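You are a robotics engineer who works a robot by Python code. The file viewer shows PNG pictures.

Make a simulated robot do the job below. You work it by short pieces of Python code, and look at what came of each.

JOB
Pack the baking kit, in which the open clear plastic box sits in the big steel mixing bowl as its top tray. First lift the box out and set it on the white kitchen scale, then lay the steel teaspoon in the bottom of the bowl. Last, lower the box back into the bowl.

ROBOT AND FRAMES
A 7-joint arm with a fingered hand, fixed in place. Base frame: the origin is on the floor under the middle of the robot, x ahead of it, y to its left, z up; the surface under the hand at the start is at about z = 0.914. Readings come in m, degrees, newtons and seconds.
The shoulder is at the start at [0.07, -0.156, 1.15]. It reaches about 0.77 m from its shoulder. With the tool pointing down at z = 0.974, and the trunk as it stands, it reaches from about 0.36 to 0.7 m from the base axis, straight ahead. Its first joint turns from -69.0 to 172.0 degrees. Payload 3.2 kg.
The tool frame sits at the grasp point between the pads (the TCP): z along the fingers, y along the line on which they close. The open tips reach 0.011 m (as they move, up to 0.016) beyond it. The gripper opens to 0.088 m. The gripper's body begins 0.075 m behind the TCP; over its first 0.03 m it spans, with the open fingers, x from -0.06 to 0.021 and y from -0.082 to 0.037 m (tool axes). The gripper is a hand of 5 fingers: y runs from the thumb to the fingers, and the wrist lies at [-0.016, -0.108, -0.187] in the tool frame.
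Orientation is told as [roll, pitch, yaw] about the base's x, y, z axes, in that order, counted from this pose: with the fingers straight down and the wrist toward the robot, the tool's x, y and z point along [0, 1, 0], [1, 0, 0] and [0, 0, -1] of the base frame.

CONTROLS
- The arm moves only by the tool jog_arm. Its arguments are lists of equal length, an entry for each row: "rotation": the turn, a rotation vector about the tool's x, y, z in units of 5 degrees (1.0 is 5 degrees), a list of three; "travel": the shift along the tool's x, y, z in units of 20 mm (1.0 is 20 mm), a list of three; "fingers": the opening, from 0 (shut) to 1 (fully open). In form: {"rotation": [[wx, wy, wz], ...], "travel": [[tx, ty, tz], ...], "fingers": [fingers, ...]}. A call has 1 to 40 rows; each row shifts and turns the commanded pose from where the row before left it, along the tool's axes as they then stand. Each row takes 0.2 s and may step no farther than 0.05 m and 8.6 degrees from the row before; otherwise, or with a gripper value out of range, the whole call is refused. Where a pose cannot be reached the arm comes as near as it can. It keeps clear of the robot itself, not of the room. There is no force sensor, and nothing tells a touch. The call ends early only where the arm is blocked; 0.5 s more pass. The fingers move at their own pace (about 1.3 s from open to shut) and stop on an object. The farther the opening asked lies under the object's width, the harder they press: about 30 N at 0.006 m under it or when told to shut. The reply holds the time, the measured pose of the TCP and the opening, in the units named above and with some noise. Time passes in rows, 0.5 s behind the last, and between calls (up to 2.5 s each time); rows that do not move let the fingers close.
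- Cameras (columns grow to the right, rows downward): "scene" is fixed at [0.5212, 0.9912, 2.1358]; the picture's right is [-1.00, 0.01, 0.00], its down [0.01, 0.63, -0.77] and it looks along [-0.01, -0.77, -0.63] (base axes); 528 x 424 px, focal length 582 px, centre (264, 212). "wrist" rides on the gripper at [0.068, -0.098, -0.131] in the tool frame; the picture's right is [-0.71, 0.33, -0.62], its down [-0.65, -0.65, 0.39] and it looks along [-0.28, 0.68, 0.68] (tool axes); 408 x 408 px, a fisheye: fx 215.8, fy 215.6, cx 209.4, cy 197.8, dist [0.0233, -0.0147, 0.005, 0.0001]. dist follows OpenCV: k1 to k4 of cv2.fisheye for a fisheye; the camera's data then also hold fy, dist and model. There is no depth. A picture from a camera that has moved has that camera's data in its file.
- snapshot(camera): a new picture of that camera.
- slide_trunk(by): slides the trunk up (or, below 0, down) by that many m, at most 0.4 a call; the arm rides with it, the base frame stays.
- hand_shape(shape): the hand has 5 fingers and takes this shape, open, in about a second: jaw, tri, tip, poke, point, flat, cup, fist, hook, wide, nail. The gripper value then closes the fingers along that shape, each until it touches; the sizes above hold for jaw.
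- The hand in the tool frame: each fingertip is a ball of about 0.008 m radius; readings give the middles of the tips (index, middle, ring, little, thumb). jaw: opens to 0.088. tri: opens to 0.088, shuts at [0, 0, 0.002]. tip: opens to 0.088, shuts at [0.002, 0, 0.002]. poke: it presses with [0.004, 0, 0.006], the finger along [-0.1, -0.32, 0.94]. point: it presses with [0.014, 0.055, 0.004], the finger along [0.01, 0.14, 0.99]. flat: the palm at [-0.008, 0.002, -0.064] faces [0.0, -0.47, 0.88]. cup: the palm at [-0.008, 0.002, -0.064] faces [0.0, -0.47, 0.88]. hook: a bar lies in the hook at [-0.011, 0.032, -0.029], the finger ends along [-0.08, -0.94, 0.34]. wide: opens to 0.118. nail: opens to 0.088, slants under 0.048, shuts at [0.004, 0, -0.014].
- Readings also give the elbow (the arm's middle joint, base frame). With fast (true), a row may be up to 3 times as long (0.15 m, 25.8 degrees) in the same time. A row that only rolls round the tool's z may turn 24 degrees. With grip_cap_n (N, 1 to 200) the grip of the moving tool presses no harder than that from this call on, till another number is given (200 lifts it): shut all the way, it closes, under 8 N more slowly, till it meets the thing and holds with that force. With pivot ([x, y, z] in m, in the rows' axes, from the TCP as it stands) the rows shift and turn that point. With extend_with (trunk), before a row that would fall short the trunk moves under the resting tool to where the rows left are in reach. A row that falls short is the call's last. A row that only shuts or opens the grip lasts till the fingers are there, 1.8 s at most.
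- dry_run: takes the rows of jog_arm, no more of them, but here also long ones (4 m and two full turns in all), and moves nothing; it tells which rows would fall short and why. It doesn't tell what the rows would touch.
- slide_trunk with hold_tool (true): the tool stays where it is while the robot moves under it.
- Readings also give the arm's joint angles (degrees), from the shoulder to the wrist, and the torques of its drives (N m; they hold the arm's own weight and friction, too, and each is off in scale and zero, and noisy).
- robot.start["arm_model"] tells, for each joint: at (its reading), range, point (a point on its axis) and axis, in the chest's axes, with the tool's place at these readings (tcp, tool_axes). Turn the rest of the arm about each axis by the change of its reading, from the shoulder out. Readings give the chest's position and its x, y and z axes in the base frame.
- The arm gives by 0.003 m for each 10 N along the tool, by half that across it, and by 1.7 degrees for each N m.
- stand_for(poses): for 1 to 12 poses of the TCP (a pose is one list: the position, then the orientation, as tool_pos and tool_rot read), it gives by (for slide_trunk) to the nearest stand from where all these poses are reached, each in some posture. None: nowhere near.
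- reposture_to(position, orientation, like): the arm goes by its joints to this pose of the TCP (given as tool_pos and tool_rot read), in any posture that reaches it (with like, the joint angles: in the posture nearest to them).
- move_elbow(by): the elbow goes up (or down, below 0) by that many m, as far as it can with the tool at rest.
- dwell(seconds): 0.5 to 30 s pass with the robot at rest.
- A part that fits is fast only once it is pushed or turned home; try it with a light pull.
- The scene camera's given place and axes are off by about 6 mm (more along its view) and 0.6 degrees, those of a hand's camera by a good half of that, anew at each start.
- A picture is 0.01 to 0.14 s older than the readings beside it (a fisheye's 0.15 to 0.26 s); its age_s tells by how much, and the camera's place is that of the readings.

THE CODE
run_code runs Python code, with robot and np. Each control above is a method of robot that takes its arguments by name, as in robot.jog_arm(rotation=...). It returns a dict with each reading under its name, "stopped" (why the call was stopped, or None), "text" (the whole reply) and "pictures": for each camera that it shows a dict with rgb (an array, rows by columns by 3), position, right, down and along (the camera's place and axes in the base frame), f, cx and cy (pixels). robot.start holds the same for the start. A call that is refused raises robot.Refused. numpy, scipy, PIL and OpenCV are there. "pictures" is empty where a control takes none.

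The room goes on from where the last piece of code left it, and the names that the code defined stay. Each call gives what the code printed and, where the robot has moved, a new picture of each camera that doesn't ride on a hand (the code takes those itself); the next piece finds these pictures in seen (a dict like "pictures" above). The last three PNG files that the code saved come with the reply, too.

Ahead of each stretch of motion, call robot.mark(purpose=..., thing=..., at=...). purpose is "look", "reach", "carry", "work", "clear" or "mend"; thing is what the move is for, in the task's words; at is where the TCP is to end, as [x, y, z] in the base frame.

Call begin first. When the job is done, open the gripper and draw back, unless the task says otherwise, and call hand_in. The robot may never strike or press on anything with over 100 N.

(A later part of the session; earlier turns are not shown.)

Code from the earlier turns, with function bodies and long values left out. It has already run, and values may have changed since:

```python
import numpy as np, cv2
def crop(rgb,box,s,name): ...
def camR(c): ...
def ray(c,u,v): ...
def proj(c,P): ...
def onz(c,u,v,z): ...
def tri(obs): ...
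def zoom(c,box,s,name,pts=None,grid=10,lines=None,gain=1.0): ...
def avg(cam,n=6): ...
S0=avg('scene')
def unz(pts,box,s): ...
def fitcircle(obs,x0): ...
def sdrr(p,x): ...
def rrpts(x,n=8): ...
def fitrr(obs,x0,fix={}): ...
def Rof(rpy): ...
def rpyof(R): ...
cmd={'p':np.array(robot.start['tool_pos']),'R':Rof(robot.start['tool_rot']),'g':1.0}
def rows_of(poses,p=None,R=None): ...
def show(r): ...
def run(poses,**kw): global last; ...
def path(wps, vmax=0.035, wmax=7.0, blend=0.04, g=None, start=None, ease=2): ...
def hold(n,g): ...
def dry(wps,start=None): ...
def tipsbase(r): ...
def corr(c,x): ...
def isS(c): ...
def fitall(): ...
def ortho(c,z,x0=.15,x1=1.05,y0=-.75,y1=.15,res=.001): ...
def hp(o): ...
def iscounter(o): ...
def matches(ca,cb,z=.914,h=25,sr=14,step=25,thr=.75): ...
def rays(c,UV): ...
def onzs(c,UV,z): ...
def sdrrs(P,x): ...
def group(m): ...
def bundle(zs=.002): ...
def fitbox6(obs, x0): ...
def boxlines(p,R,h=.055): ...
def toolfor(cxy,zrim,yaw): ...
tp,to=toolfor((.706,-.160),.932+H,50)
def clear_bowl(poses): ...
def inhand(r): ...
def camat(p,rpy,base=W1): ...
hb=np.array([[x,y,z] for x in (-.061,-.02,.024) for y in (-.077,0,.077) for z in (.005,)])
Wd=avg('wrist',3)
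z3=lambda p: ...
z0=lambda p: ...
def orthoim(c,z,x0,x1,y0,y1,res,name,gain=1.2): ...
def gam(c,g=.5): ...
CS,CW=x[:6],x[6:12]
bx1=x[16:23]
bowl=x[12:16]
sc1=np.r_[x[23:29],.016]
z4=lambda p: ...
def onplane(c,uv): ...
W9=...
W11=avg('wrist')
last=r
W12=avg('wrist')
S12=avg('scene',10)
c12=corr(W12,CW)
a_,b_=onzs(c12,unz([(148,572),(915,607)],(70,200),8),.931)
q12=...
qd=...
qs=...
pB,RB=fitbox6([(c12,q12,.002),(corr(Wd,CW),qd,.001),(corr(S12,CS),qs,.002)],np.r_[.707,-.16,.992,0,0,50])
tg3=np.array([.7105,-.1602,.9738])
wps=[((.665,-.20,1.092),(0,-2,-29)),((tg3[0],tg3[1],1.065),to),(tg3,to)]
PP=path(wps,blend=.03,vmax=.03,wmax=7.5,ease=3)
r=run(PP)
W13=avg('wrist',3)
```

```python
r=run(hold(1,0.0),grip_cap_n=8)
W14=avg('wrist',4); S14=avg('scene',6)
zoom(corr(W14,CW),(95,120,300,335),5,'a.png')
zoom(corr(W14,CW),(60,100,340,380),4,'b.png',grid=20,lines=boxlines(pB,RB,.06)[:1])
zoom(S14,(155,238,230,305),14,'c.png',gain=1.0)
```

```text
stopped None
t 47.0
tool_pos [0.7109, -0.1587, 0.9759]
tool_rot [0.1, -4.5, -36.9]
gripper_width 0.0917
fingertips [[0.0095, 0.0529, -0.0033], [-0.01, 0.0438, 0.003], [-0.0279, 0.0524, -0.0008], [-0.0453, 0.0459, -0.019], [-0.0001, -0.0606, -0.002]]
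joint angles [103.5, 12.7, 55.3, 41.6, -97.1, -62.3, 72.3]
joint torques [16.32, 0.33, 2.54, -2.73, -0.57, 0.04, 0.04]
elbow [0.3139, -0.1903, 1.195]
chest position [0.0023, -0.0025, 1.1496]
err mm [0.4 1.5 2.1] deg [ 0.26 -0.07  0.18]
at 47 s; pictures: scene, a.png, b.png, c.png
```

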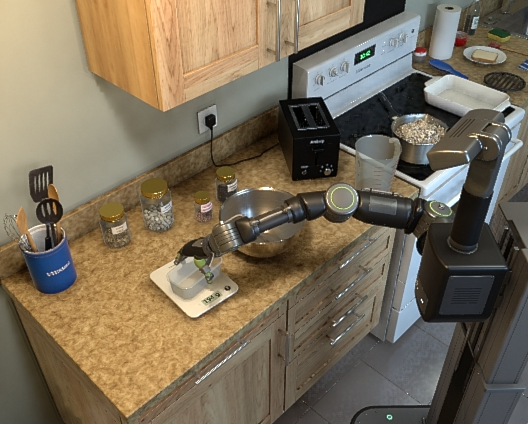

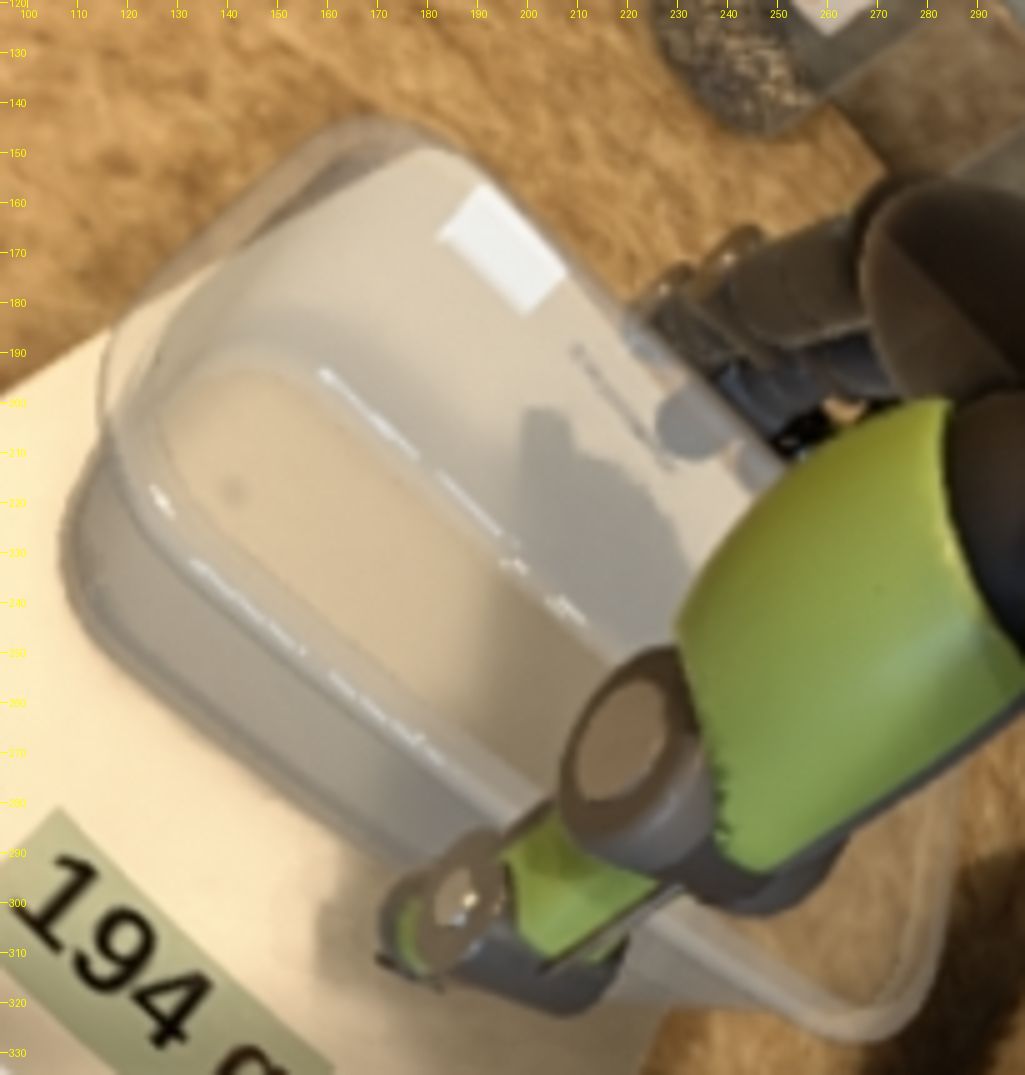

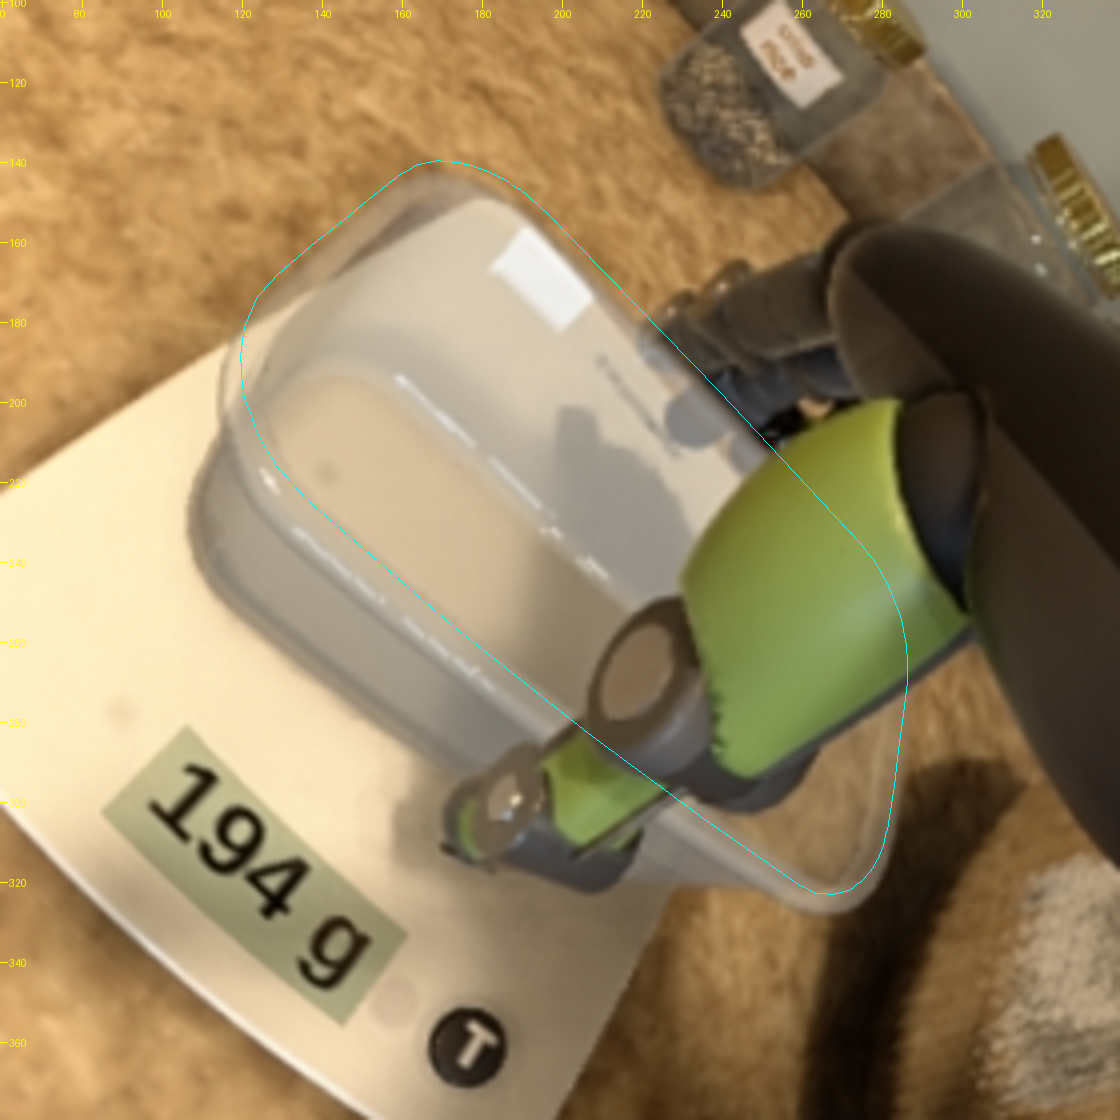

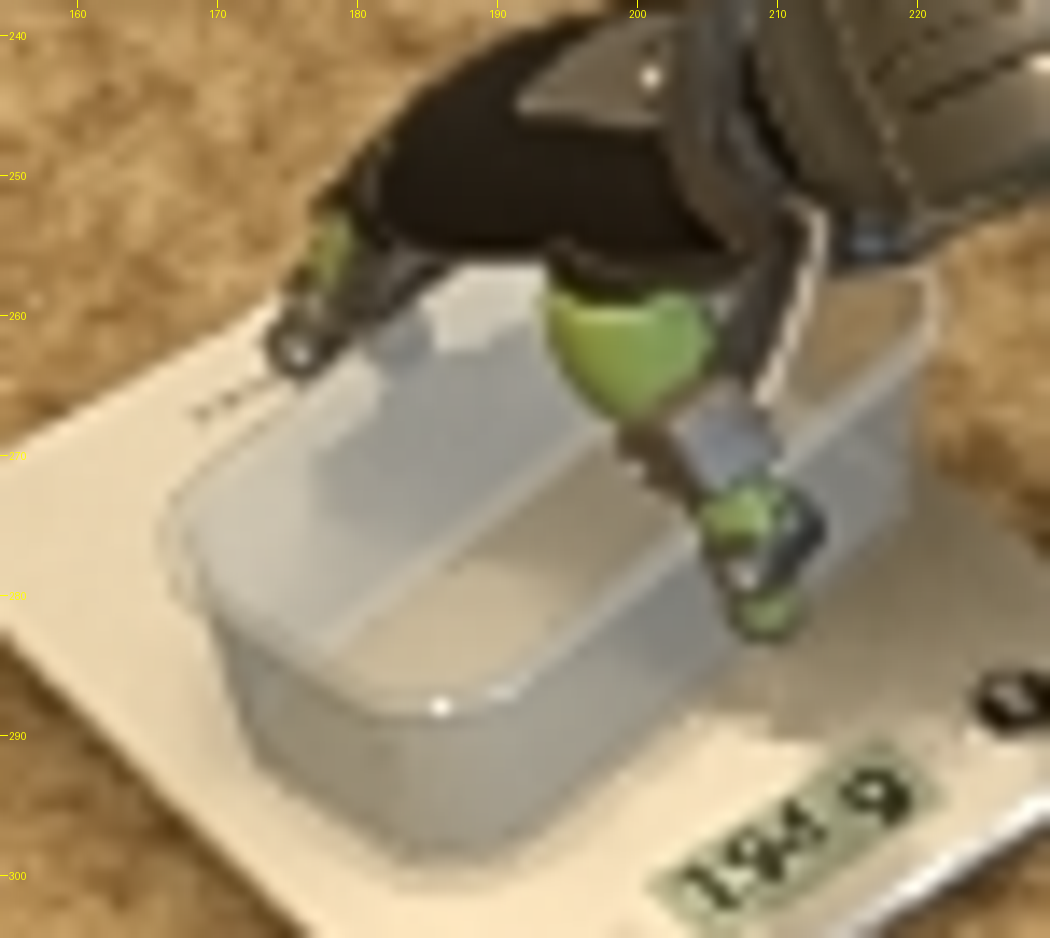

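```python
robot.mark(purpose='carry',thing='clear plastic box',at=[.513,-.33,.985])
r=run(path([(cmd['p']+[0,0,.03],to)],vmax=.014))
W15=avg('wrist',4); S15=avg('scene',6)
zoom(corr(W15,CW),(95,120,300,335),5,'a.png')
zoom(S15,(155,230,230,297),14,'c.png',gain=1.0)
```

```text
stopped None
t 48.5
tool_pos [0.7113, -0.1585, 1.005]
tool_rot [0.0, -4.4, -36.9]
gripper_width 0.0874
fingertips [[0.0088, 0.0513, -0.0021], [-0.0094, 0.0398, 0.0029], [-0.0277, 0.048, -0.0005], [-0.0454, 0.0474, -0.0215], [-0.0003, -0.0551, -0.0008]]
joint angles [105.4, 13.3, 58.5, 41.2, -97.8, -65.5, 69.6]
joint torques [16.6, -0.62, 3.07, -3.39, -0.74, 0.39, -0.02]
elbow [0.3139, -0.1886, 1.2009]
chest position [0.0025, -0.0026, 1.1499]
err mm [0.8 1.7 1.2] deg [0.24 0.07 0.17]
at 49 s; pictures: scene, a.png, c.png
```

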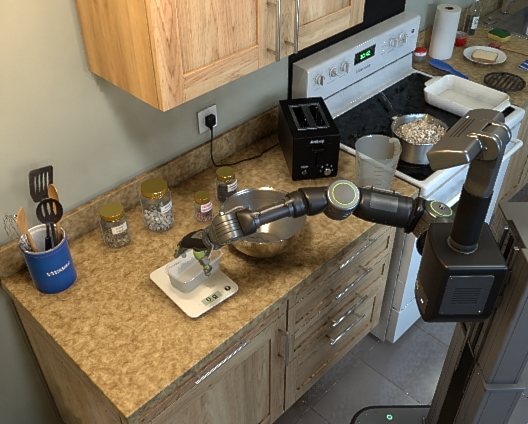

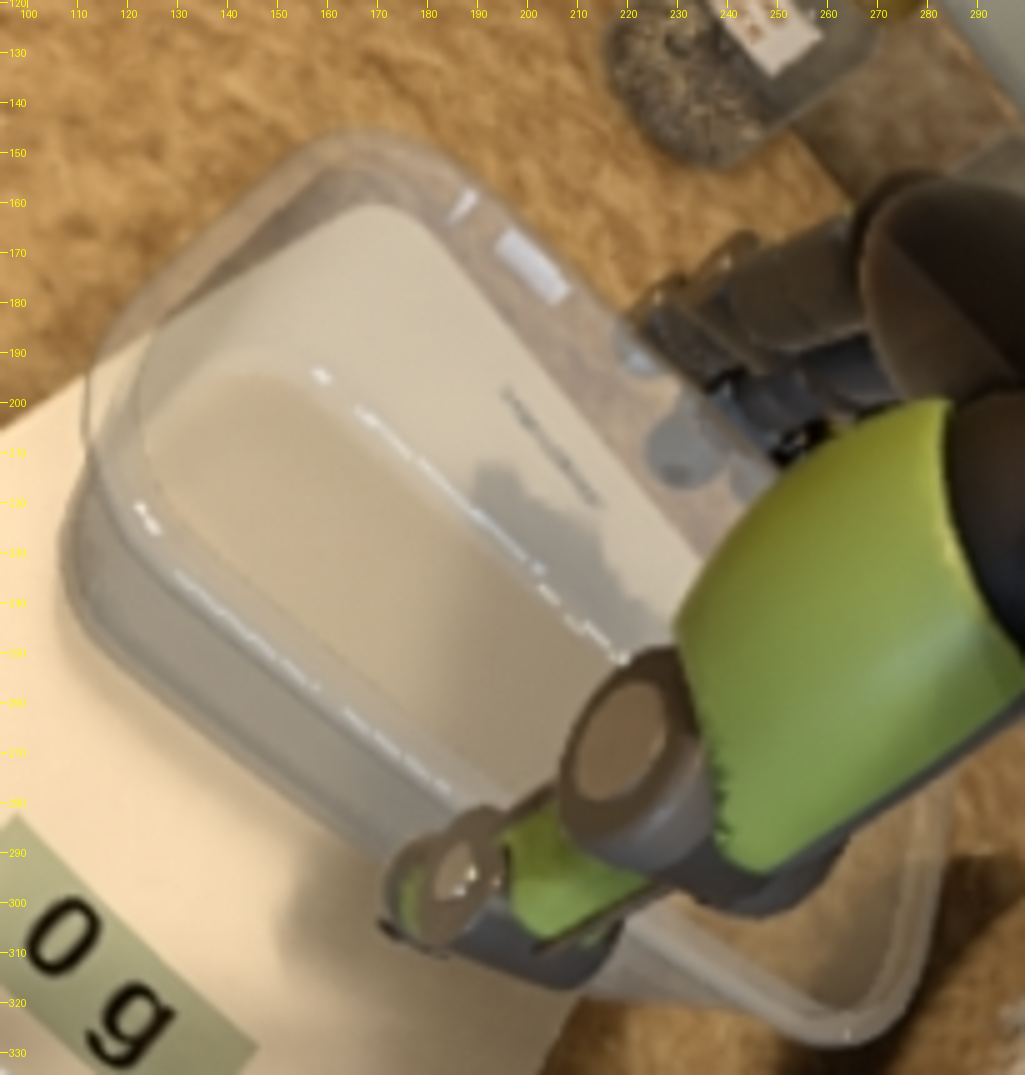

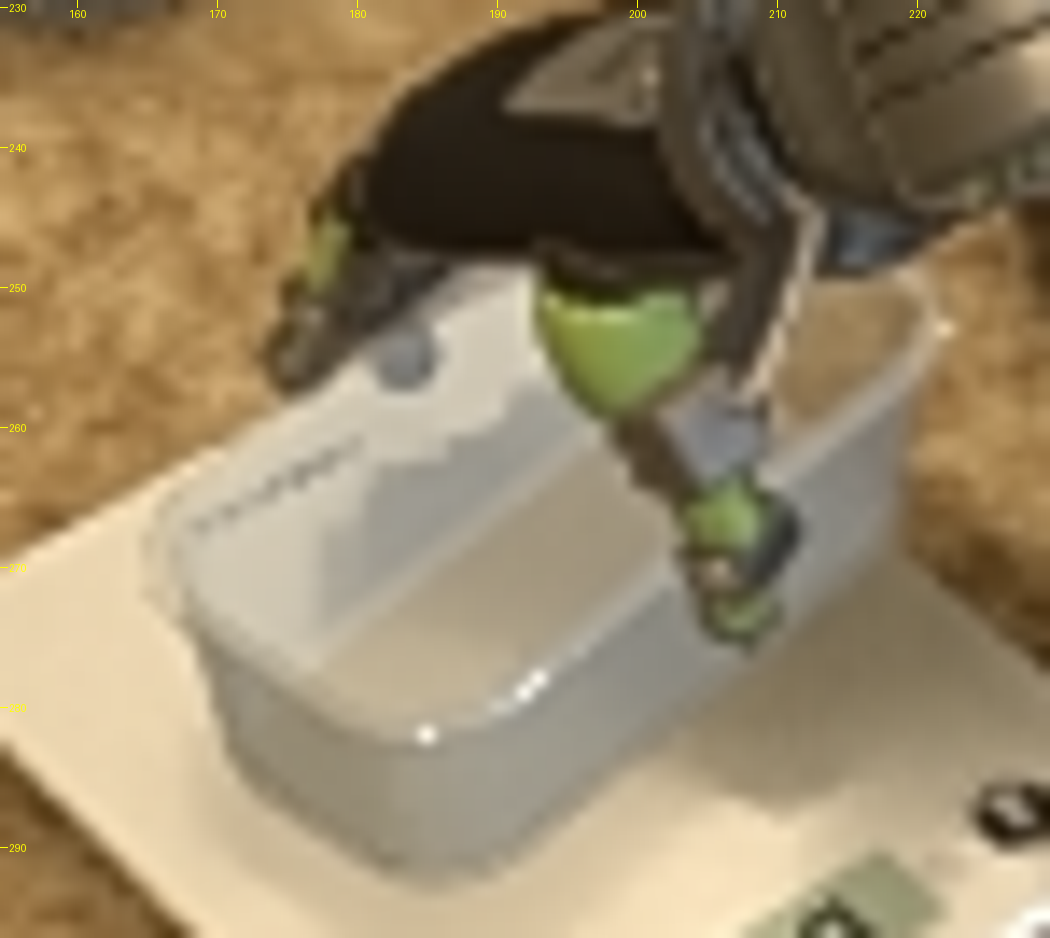

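```python
W16=avg('wrist',6); S16=avg('scene',8)
print('diff',np.abs(cv2.GaussianBlur(W16['rgb'],(0,0),1)-cv2.GaussianBlur(W15['rgb'],(0,0),1))[140:330,100:290].mean())
qw=unz([(82,420),(95,350),(150,280),(280,160),(350,127),(420,140),(480,190),(610,320),(690,400),(100,490),(145,555),(300,690),(420,790),(640,935),(770,1028),(835,1048),(895,1020),(930,940),(950,830)],(95,120),5)
qs=unz([(142,560),(170,495),(300,400),(460,278),(915,270),(948,325),(915,380),(800,470),(640,610),(530,705),(430,748),(340,730),(190,630)],(155,230),14)
p,R=fitbox6([(corr(W16,CW),qw,.001),(corr(S16,CS),qs,.002)],np.r_[.703,-.155,1.015,0,0,50])
Rt=Rof(last['tool_rot']); pin=Rt.T@(p-np.array(last['tool_pos'])); Rin=Rt.T@R; print(pin,Rin)
zoom(corr(W16,CW),(95,120,300,335),5,'a.png',lines=boxlines(p,R,.056),pts=tipsbase(last))
zoom(corr(S16,CS),(155,230,230,297),14,'c.png',lines=boxlines(p,R,.056),pts=tipsbase(last))
print('tips in box frame',(tipsbase(last)-p)@R)
```

```text
diff 3.4385384252473403
box [ 0.7023 -0.1556  1.0174 -1.2454  1.948  49.8579] sd [0.0005 0.0007 0.0007 0.7469 0.6135 0.7026] rms 0.6955966425220429
[-0.0031 -0.008  -0.013 ] [[ 0.9978  0.0558  0.0352]
 [ 0.0537 -0.9969  0.0569]
 [ 0.0382 -0.0549 -0.9978]]
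tips in box frame [[ 0.0154 -0.059  -0.0071]
 [-0.0032 -0.0489 -0.0134]
 [-0.0211 -0.0579 -0.0102]
 [-0.0396 -0.0571  0.0101]
 [ 0.0007  0.0465 -0.0148]]
at 49 s; pictures: a.png, c.png
```

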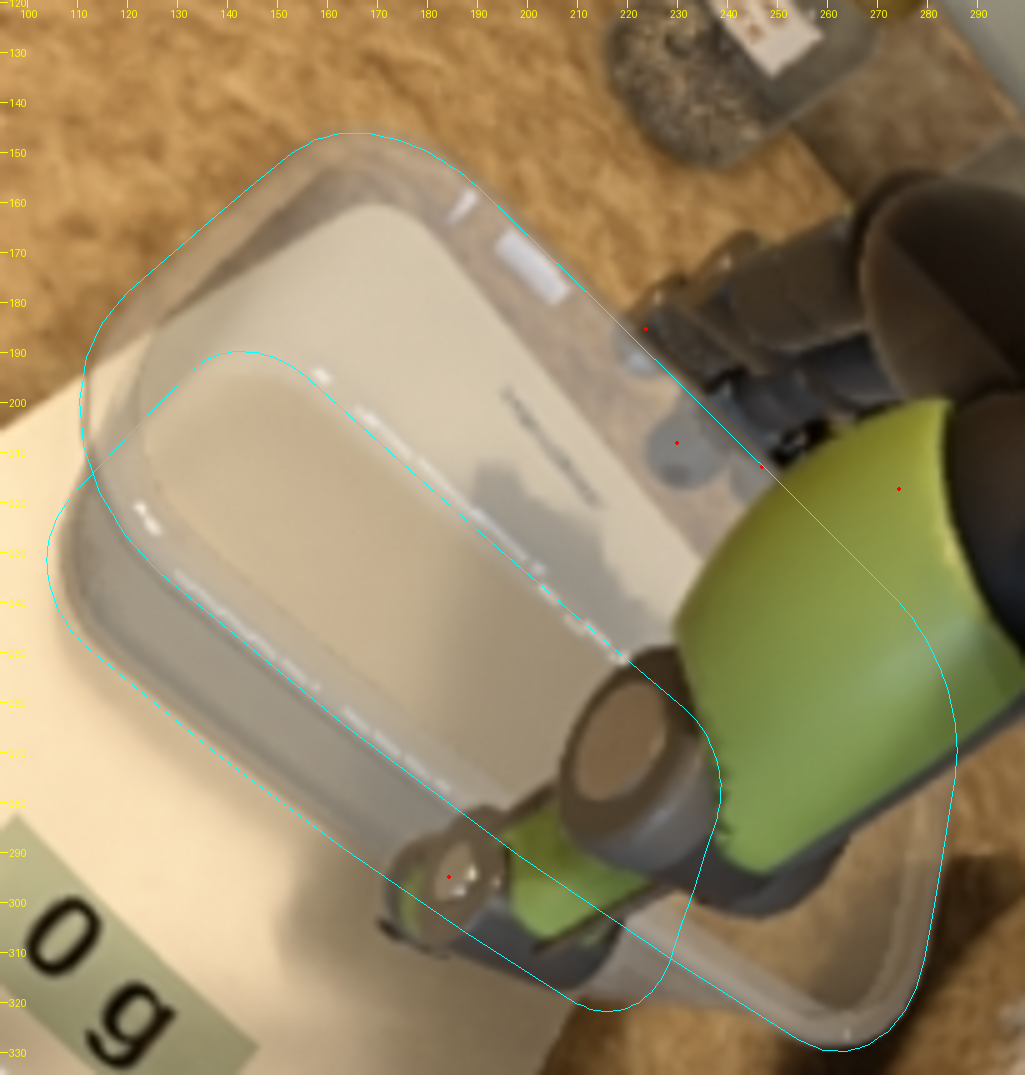

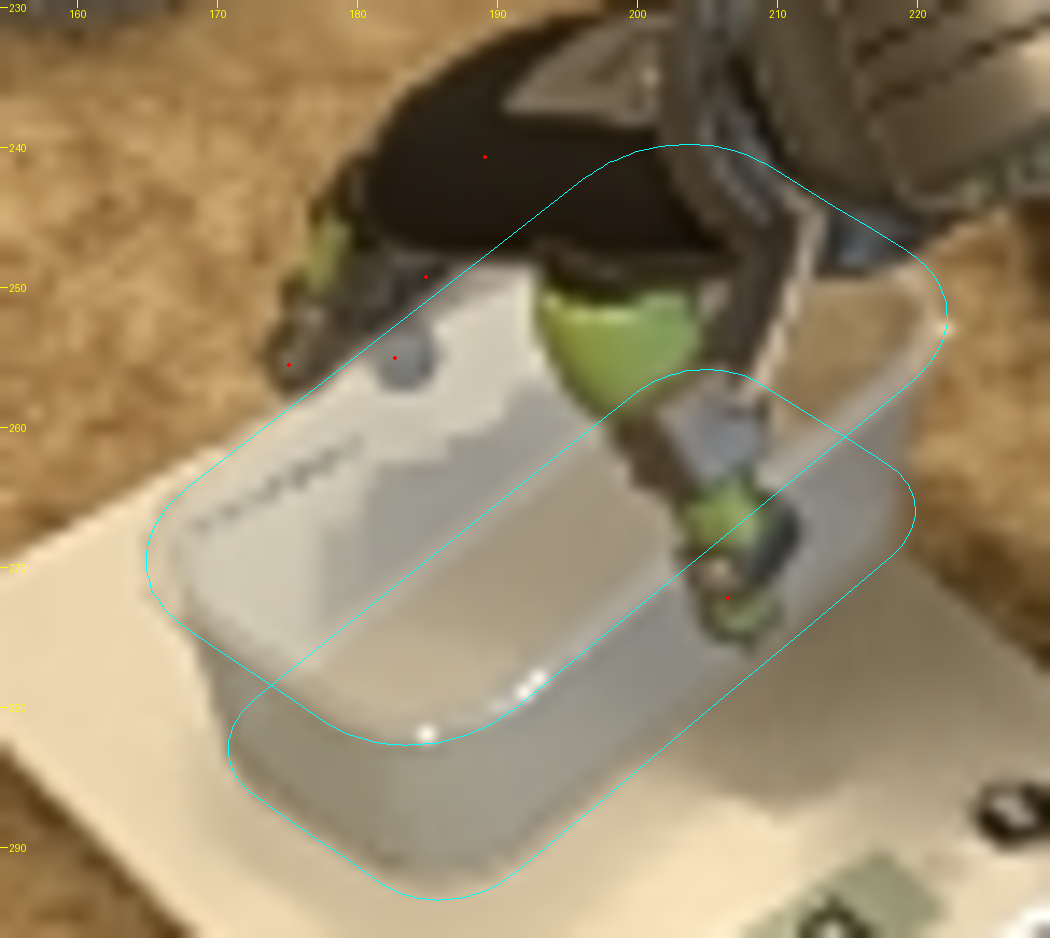

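```python
rim12=unz([(300,301),(230,312),(160,349),(110,405),(80,470),(69,540),(75,620),(105,700),(160,758),(230,789),(310,797),(390,782),(460,738),(510,672),(370,313),(430,345)],(0,0),2)
fl12=unz([(530,299),(400,335),(305,430),(270,540),(285,700),(350,805),(450,868),(560,886),(700,850),(790,770),(770,440),(670,335)],(70,200),8)
def circ(P):
    A=np.c_[2*P[:,:2],np.ones(len(P))]; s=np.linalg.lstsq(A,(P[:,:2]**2).sum(1),rcond=None)[0]; return np.r_[s[:2],np.sqrt(s[2]+s[:2]@s[:2])]
print('rim',circ(onzs(c12,rim12,bowl[2])),'flat',circ(onzs(c12,fl12,.916)),'was',bowl)
fl9=unz([(410,352),(300,390),(220,470),(193,570),(215,690),(290,790),(400,843),(500,830),(540,390),(615,460)],(90,110),5)
print('flat9',circ(onzs(corr(W9,CW),fl9,.916)))
g=lambda c:cv2.GaussianBlur(np.asarray(c['rgb'],np.float32).mean(2),(0,0),.7)
A,B=g(S0),g(S12)
for nm,(x0,y0,x1,y1) in dict(left=(214,205,232,245),right=(292,205,306,245),bot=(235,245,290,262)).items():
    try:
        w=np.eye(2,3,dtype=np.float32); w[:,2]=[x0,y0]
        cc,w=cv2.findTransformECC(A[y0:y1,x0:x1],B,w,cv2.MOTION_TRANSLATION); print(nm,w[:,2]-[x0,y0],cc)
    except Exception as e: print(nm,'fail')
H=.06
tb,ob=toolfor((.5115,-.3295),1.003,45.5); print(tb,ob)
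p0=cmd['p']
PP=path([((p0[0]-.004,p0[1]-.003,1.118),to),((tb[0],tb[1],1.125),ob),((tb[0],tb[1],tb[2]+.035),ob)],blend=.05,vmax=.027,ease=3)
print(len(PP),robot.dry_run(**rows_of(PP+[(tb,Rof(ob),0)]))['text']); print(clear_bowl(PP))
```

```text
rim [ 0.5125 -0.33    0.1305] flat [ 0.5144 -0.3307  0.0548] was [ 0.5127 -0.33    1.0392  0.1296]
flat9 [ 0.5134 -0.3308  0.0542]
left [0.2747 0.3195] 0.9650906375987927
right [-13.0057  11.7578] 0.7842017148437838
bot [ 0.0717 -0.0732] 0.9983454302977939
[ 0.5203 -0.3326  0.9906] [  2.0182  -3.2641 -41.414 ]
19 every row is in reach
fingertips at the last pose, as now bent (base frame): [[0.564, -0.359, 0.997], [0.544, -0.366, 0.991], [0.538, -0.385, 0.994], [0.524, -0.397, 1.014], [0.479, -0.296, 0.989]]
[0.048 0.046 0.049 0.052 0.045 0.038 0.034 0.035 0.035 0.035 0.035 0.036 0.039 0.047 0.051 0.055 0.046 0.042 0.042]
at 49 s; pictures: scene
```

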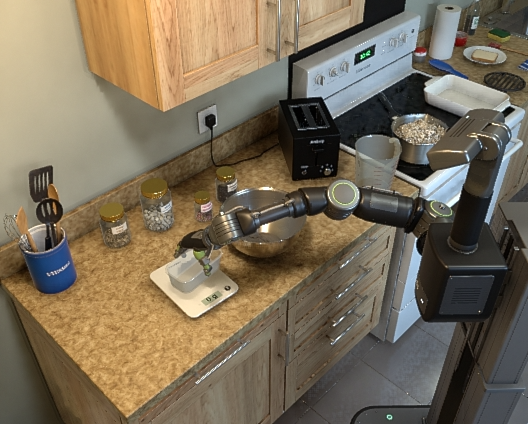

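```python
tb,ob=toolfor((.513,-.3305),1.003,45.5)
robot.mark(purpose='carry',thing='clear plastic box',at=tb.tolist())
PP=path([((p0[0]-.004,p0[1]-.003,1.118),to),((tb[0],tb[1],1.125),ob),((tb[0],tb[1],tb[2]+.03),ob)],blend=.05,vmax=.027,ease=3)
r=run(PP)
W17=avg('wrist',5); S17=avg('scene',8)
zoom(corr(W17,CW),(85,120,300,345),5,'a.png',gain=1.2)
zoom(corr(W17,CW),(85,120,300,345),5,'b.png',gain=1.2,lines=boxlines(*inhand(r),.056)[:1])
zoom(corr(S17,CS),(210,175,320,265),9,'c.png',gain=1.2)
print(inhand(r))
```

```text
stopped None
t 53.0
tool_pos [0.5214, -0.3319, 1.0218]
tool_rot [2.0, -3.2, -41.4]
gripper_width 0.0863
fingertips [[0.009, 0.0508, -0.0015], [-0.0094, 0.0398, 0.0029], [-0.0277, 0.048, -0.0005], [-0.0457, 0.0494, -0.0222], [-0.0001, -0.0556, 0.0006]]
joint angles [139.5, 75.1, 45.1, 108.8, -116.5, -75.9, 76.1]
joint torques [9.71, -6.62, 7.04, -1.35, -0.79, 0.27, 0.0]
elbow [0.1392, -0.3903, 1.1983]
chest position [0.0011, -0.0021, 1.148]
err mm [-0.4  1.7  1.2] deg [0.03 0.06 0.01]
(array([ 0.5126, -0.3288,  1.0342]), array([[ 0.7007, -0.7134,  0.001 ],
       [ 0.7134,  0.7007, -0.0005],
       [-0.0004,  0.0011,  1.    ]]))
at 53 s; pictures: scene, a.png, b.png, c.png
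```

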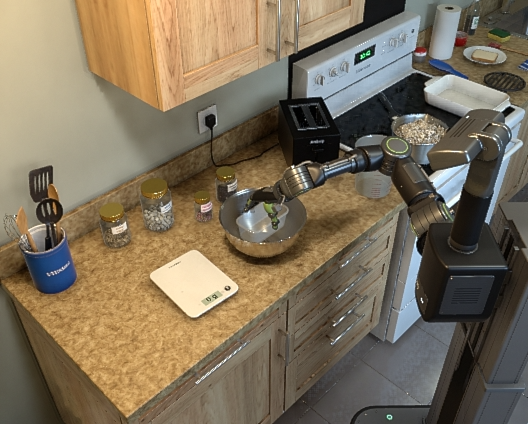

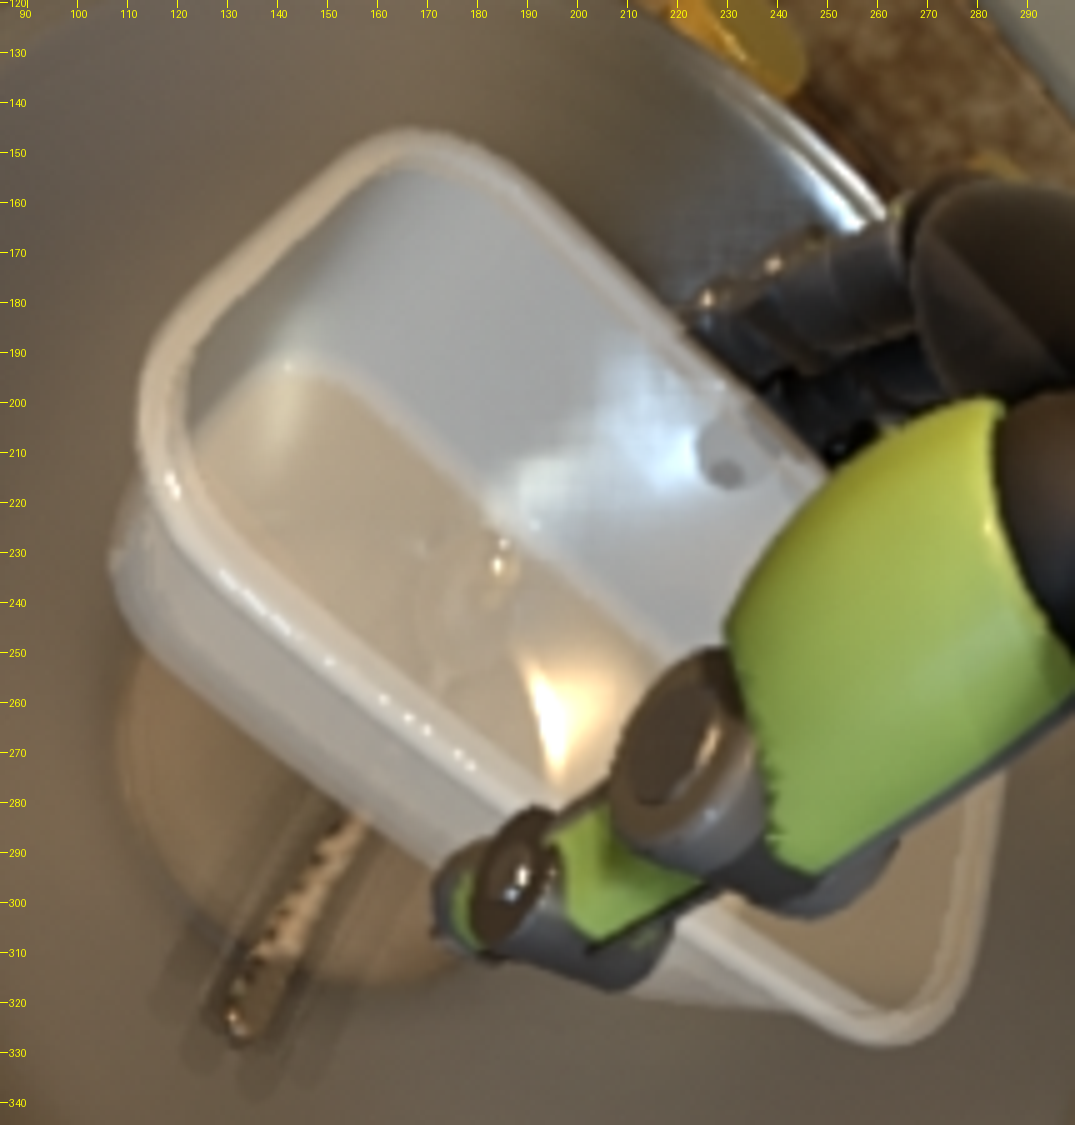

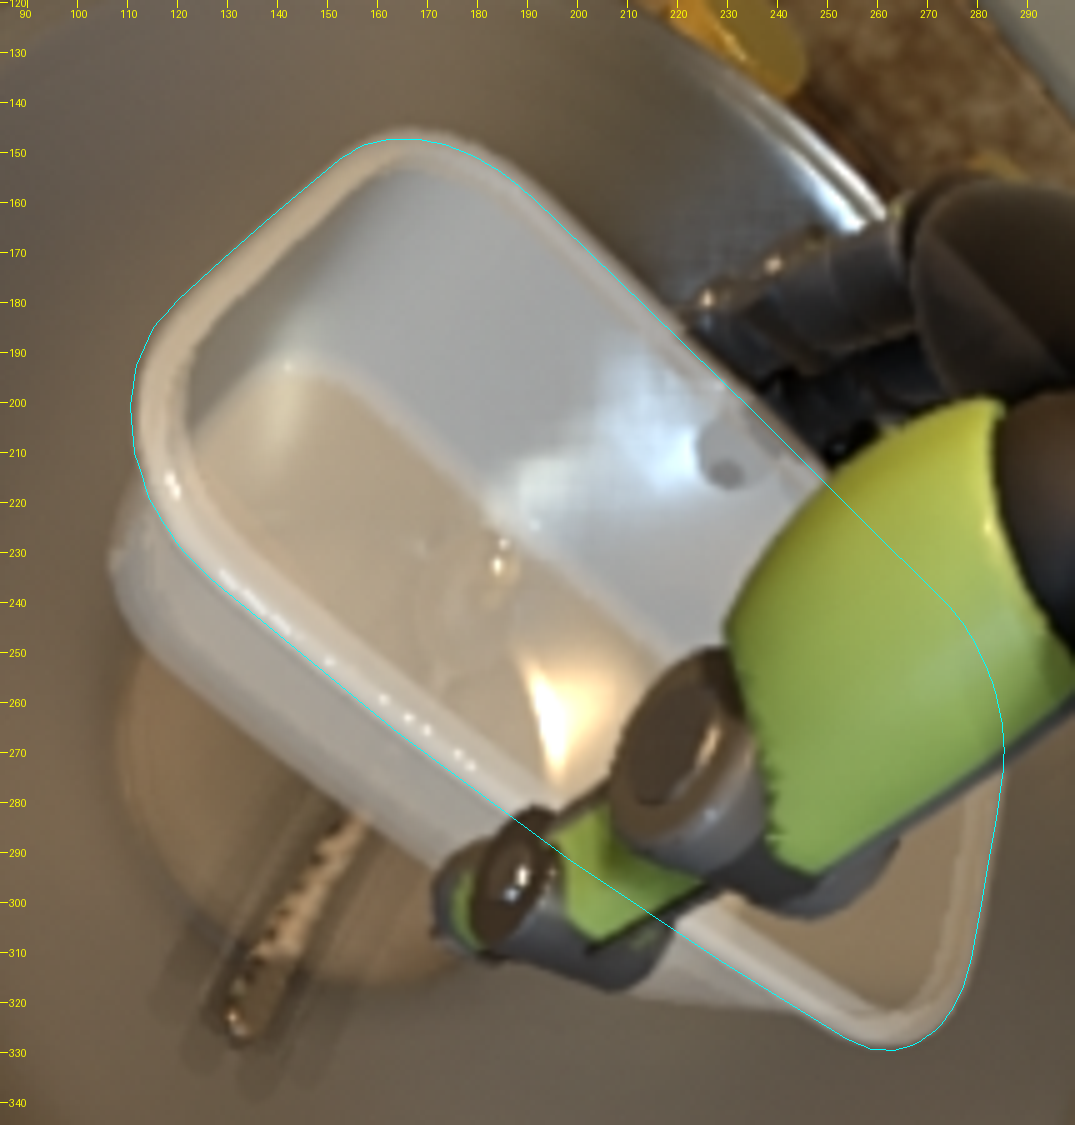

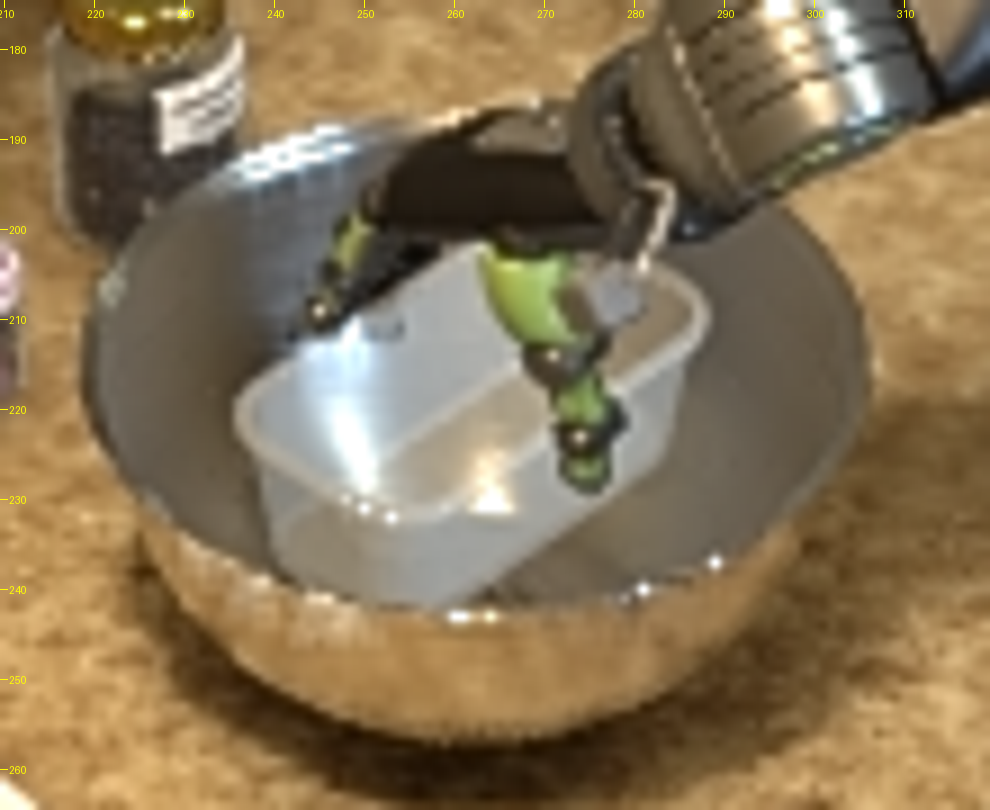

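```python
qw=unz([(137,425),(146,355),(190,295),(330,165),(375,135),(420,128),(480,145),(530,185),(660,305),(830,470),(150,490),(190,560),(330,675),(480,793),(690,940),(820,1027),(885,1047),(945,1025),(982,950),(1003,790)],(85,120),5)
qs=unz([(233,418),(255,378),(300,345),(470,242),(680,275),(712,315),(695,350),(620,400),(520,470),(440,518),(385,525),(320,500),(260,460)],(210,175),9)
p,R=fitbox6([(corr(W17,CW),qw,.001),(corr(S17,CS),qs,.002)],np.r_[.513,-.329,1.034,0,0,45])
Rt=Rof(last['tool_rot']); pin=Rt.T@(p-np.array(last['tool_pos'])); Rin=Rt.T@R; print(pin,Rin)
print(toolfor((.513,-.3302),1.001,45.5))
# height of the spoon's arch in the bowl, from the two views W11 / W12
c11=corr(W11,CW); c17=corr(W17,CW)
print(tri([(c11,*unz([(193,308)],(90,110),5)[0]),(c12,*unz([(148,572)],(70,200),8)[0]),(c17,*unz([(236,1045)],(85,120),5)[0])]))
d12=lambda uv:ray(c12,*unz([uv],(70,200),8)[0])
n12=np.cross(d12((400,593)),d12((660,605)))
for uv in [(400,445),(500,497),(570,540),(640,578)]:
    d=ray(c11,*unz([uv],(90,110),5)[0]); o=c11['position']; P=o+d*((c12['position']-o)@n12)/(d@n12); print(P)
```

```text
box [ 0.5133 -0.3291  1.0345 -2.1571  0.7583 44.79  ] sd [0.0005 0.0006 0.0007 0.6484 0.6138 0.6615] rms 0.7188102556303003
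[-0.0028 -0.0072 -0.0133] [[ 0.9965  0.0665  0.0506]
 [ 0.0656 -0.9977  0.0192]
 [ 0.0517 -0.0158 -0.9985]]
(array([ 0.5209, -0.3324,  0.988 ]), array([  2.8996,  -1.0976, -40.738 ]))
(array([ 0.4573, -0.2804,  0.9384]), [array([-1.4, -1.8]), array([0.6, 1.2]), array([-0.7, -1.1])])
[ 0.4852 -0.3049  0.9306]
[ 0.4969 -0.3161  0.934 ]
[ 0.5064 -0.3252  0.9337]
[ 0.5157 -0.334   0.9353]
at 53 s; pictures: none, as the robot has not moved
```

```python
r=run(path([((.5212,-.3338,.9845),(2.6,-1.6,-40.9))],vmax=.011))
W18=avg('wrist',5); S18=avg('scene',8)
zoom(corr(W18,CW),(85,120,300,365),4,'a.png',gain=1.2,lines=boxlines(*inhand(r),.056)[:1])
zoom(corr(S18,CS),(210,175,320,265),9,'c.png',gain=1.2,lines=boxlines(*inhand(r),.056)[:1])
print(inhand(r))
```

```text
stopped None
t 54.5
tool_pos [0.5214, -0.3332, 0.9882]
tool_rot [2.5, -2.1, -41.0]
gripper_width 0.0863
fingertips [[0.009, 0.0508, -0.0015], [-0.0094, 0.0398, 0.0029], [-0.0277, 0.048, -0.0005], [-0.0457, 0.0494, -0.0222], [-0.0001, -0.0556, 0.0006]]
joint angles [136.7, 76.1, 42.6, 108.9, -118.4, -71.4, 77.8]
joint torques [8.45, -6.33, 6.33, -1.04, -0.6, 0.29, 0.02]
elbow [0.1361, -0.3884, 1.1902]
chest position [0.0007, -0.002, 1.148]
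err mm [0.2 0.6 3.7] deg [-0.4  -0.31 -0.1 ]
(array([ 0.5134, -0.3307,  1.0011]), array([[ 0.7043, -0.7098, -0.0086],
       [ 0.7099,  0.7042,  0.0167],
       [-0.0058, -0.0179,  0.9998]]))
at 55 s; pictures: scene, a.png, c.png
```

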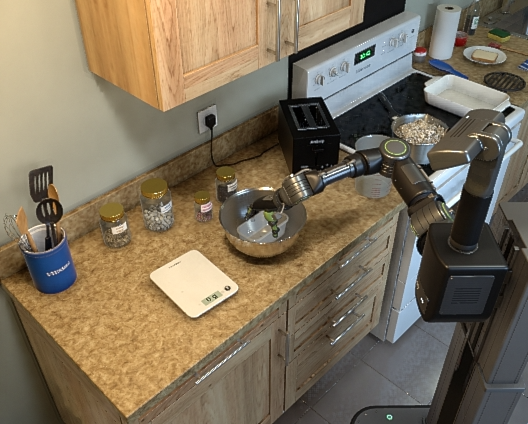

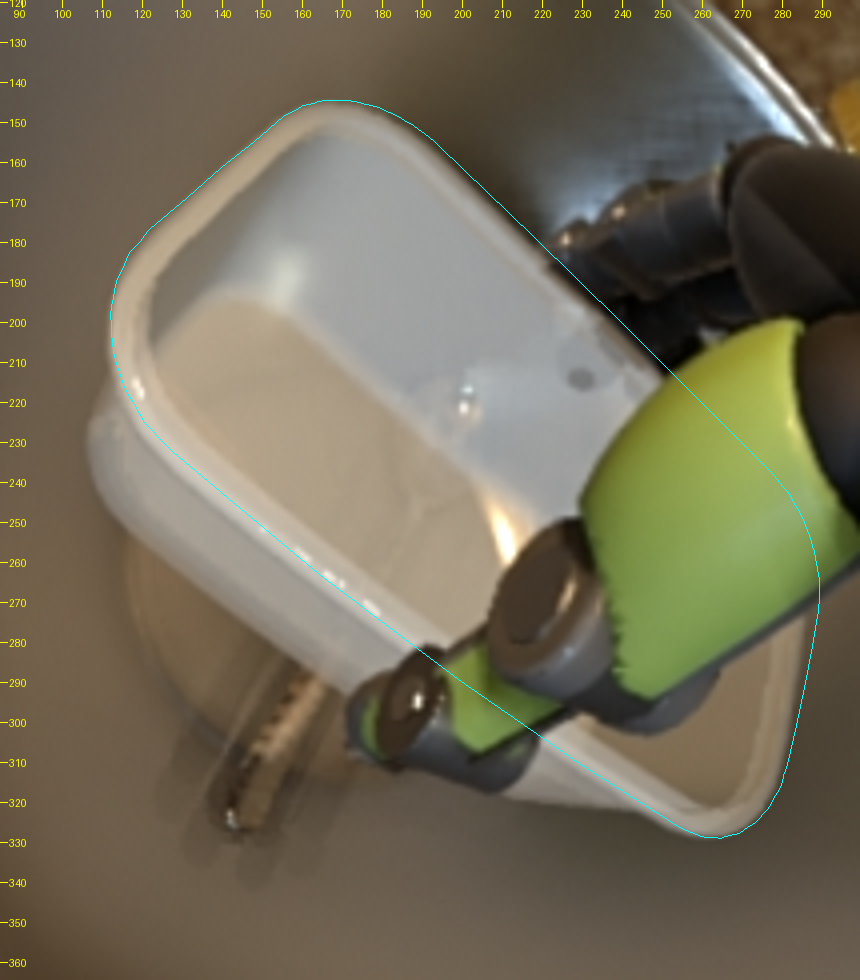

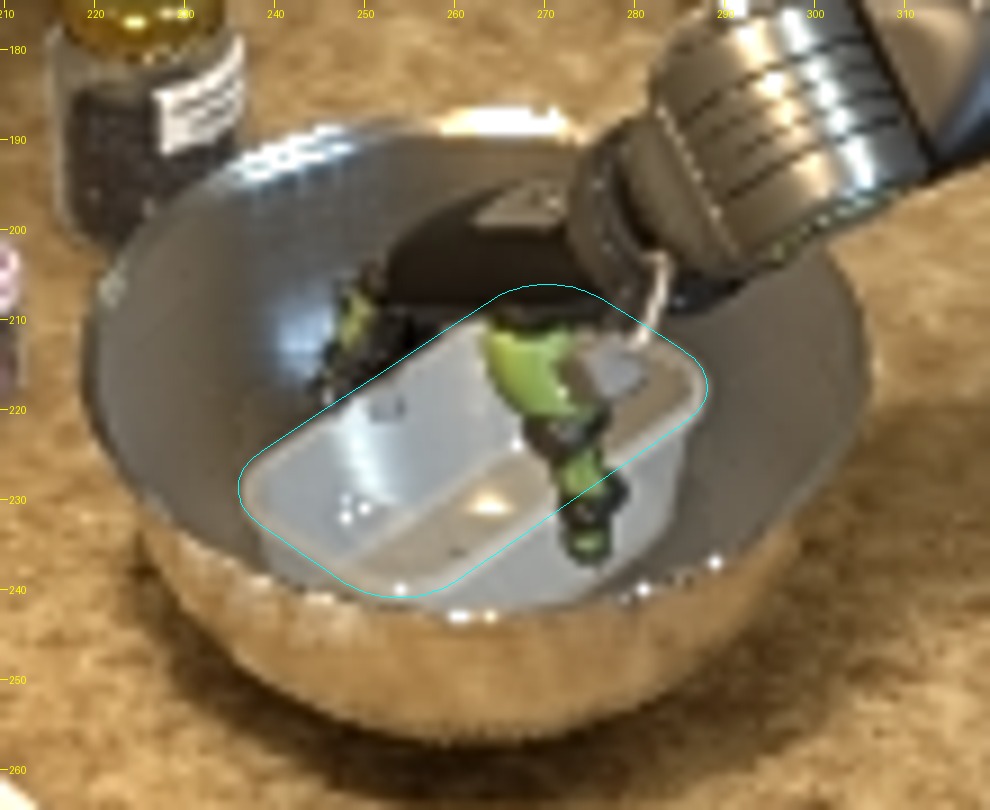

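```python
robot.mark(purpose='clear',thing='clear plastic box',at=[.45,-.28,1.16])
r=run(hold(1,1.0))
W19=avg('wrist',5); S19=avg('scene',8)
zoom(corr(W19,CW),(85,120,300,345),5,'a.png',gain=1.2)
zoom(corr(S19,CS),(210,175,320,265),9,'c.png',gain=1.2,lines=[rrpts(bx1)])
```

```text
stopped None
t 55.9
tool_pos [0.5187, -0.3332, 0.987]
tool_rot [2.5, -2.0, -40.9]
gripper_width 0.118
fingertips [[0.0089, 0.0646, -0.0112], [-0.0103, 0.0662, -0.0057], [-0.0285, 0.0662, -0.0105], [-0.0496, 0.0585, -0.0302], [0.0, -0.0677, -0.0041]]
joint angles [136.8, 76.2, 42.5, 109.1, -118.5, -71.4, 77.8]
joint torques [9.28, -5.73, 6.74, -0.84, -0.74, 0.22, -0.01]
elbow [0.1367, -0.3932, 1.1893]
chest position [0.001, -0.0021, 1.148]
err mm [-2.5  0.6  2.5] deg [-0.34 -0.24 -0.  ]
at 56 s; pictures: scene, a.png, c.png
```

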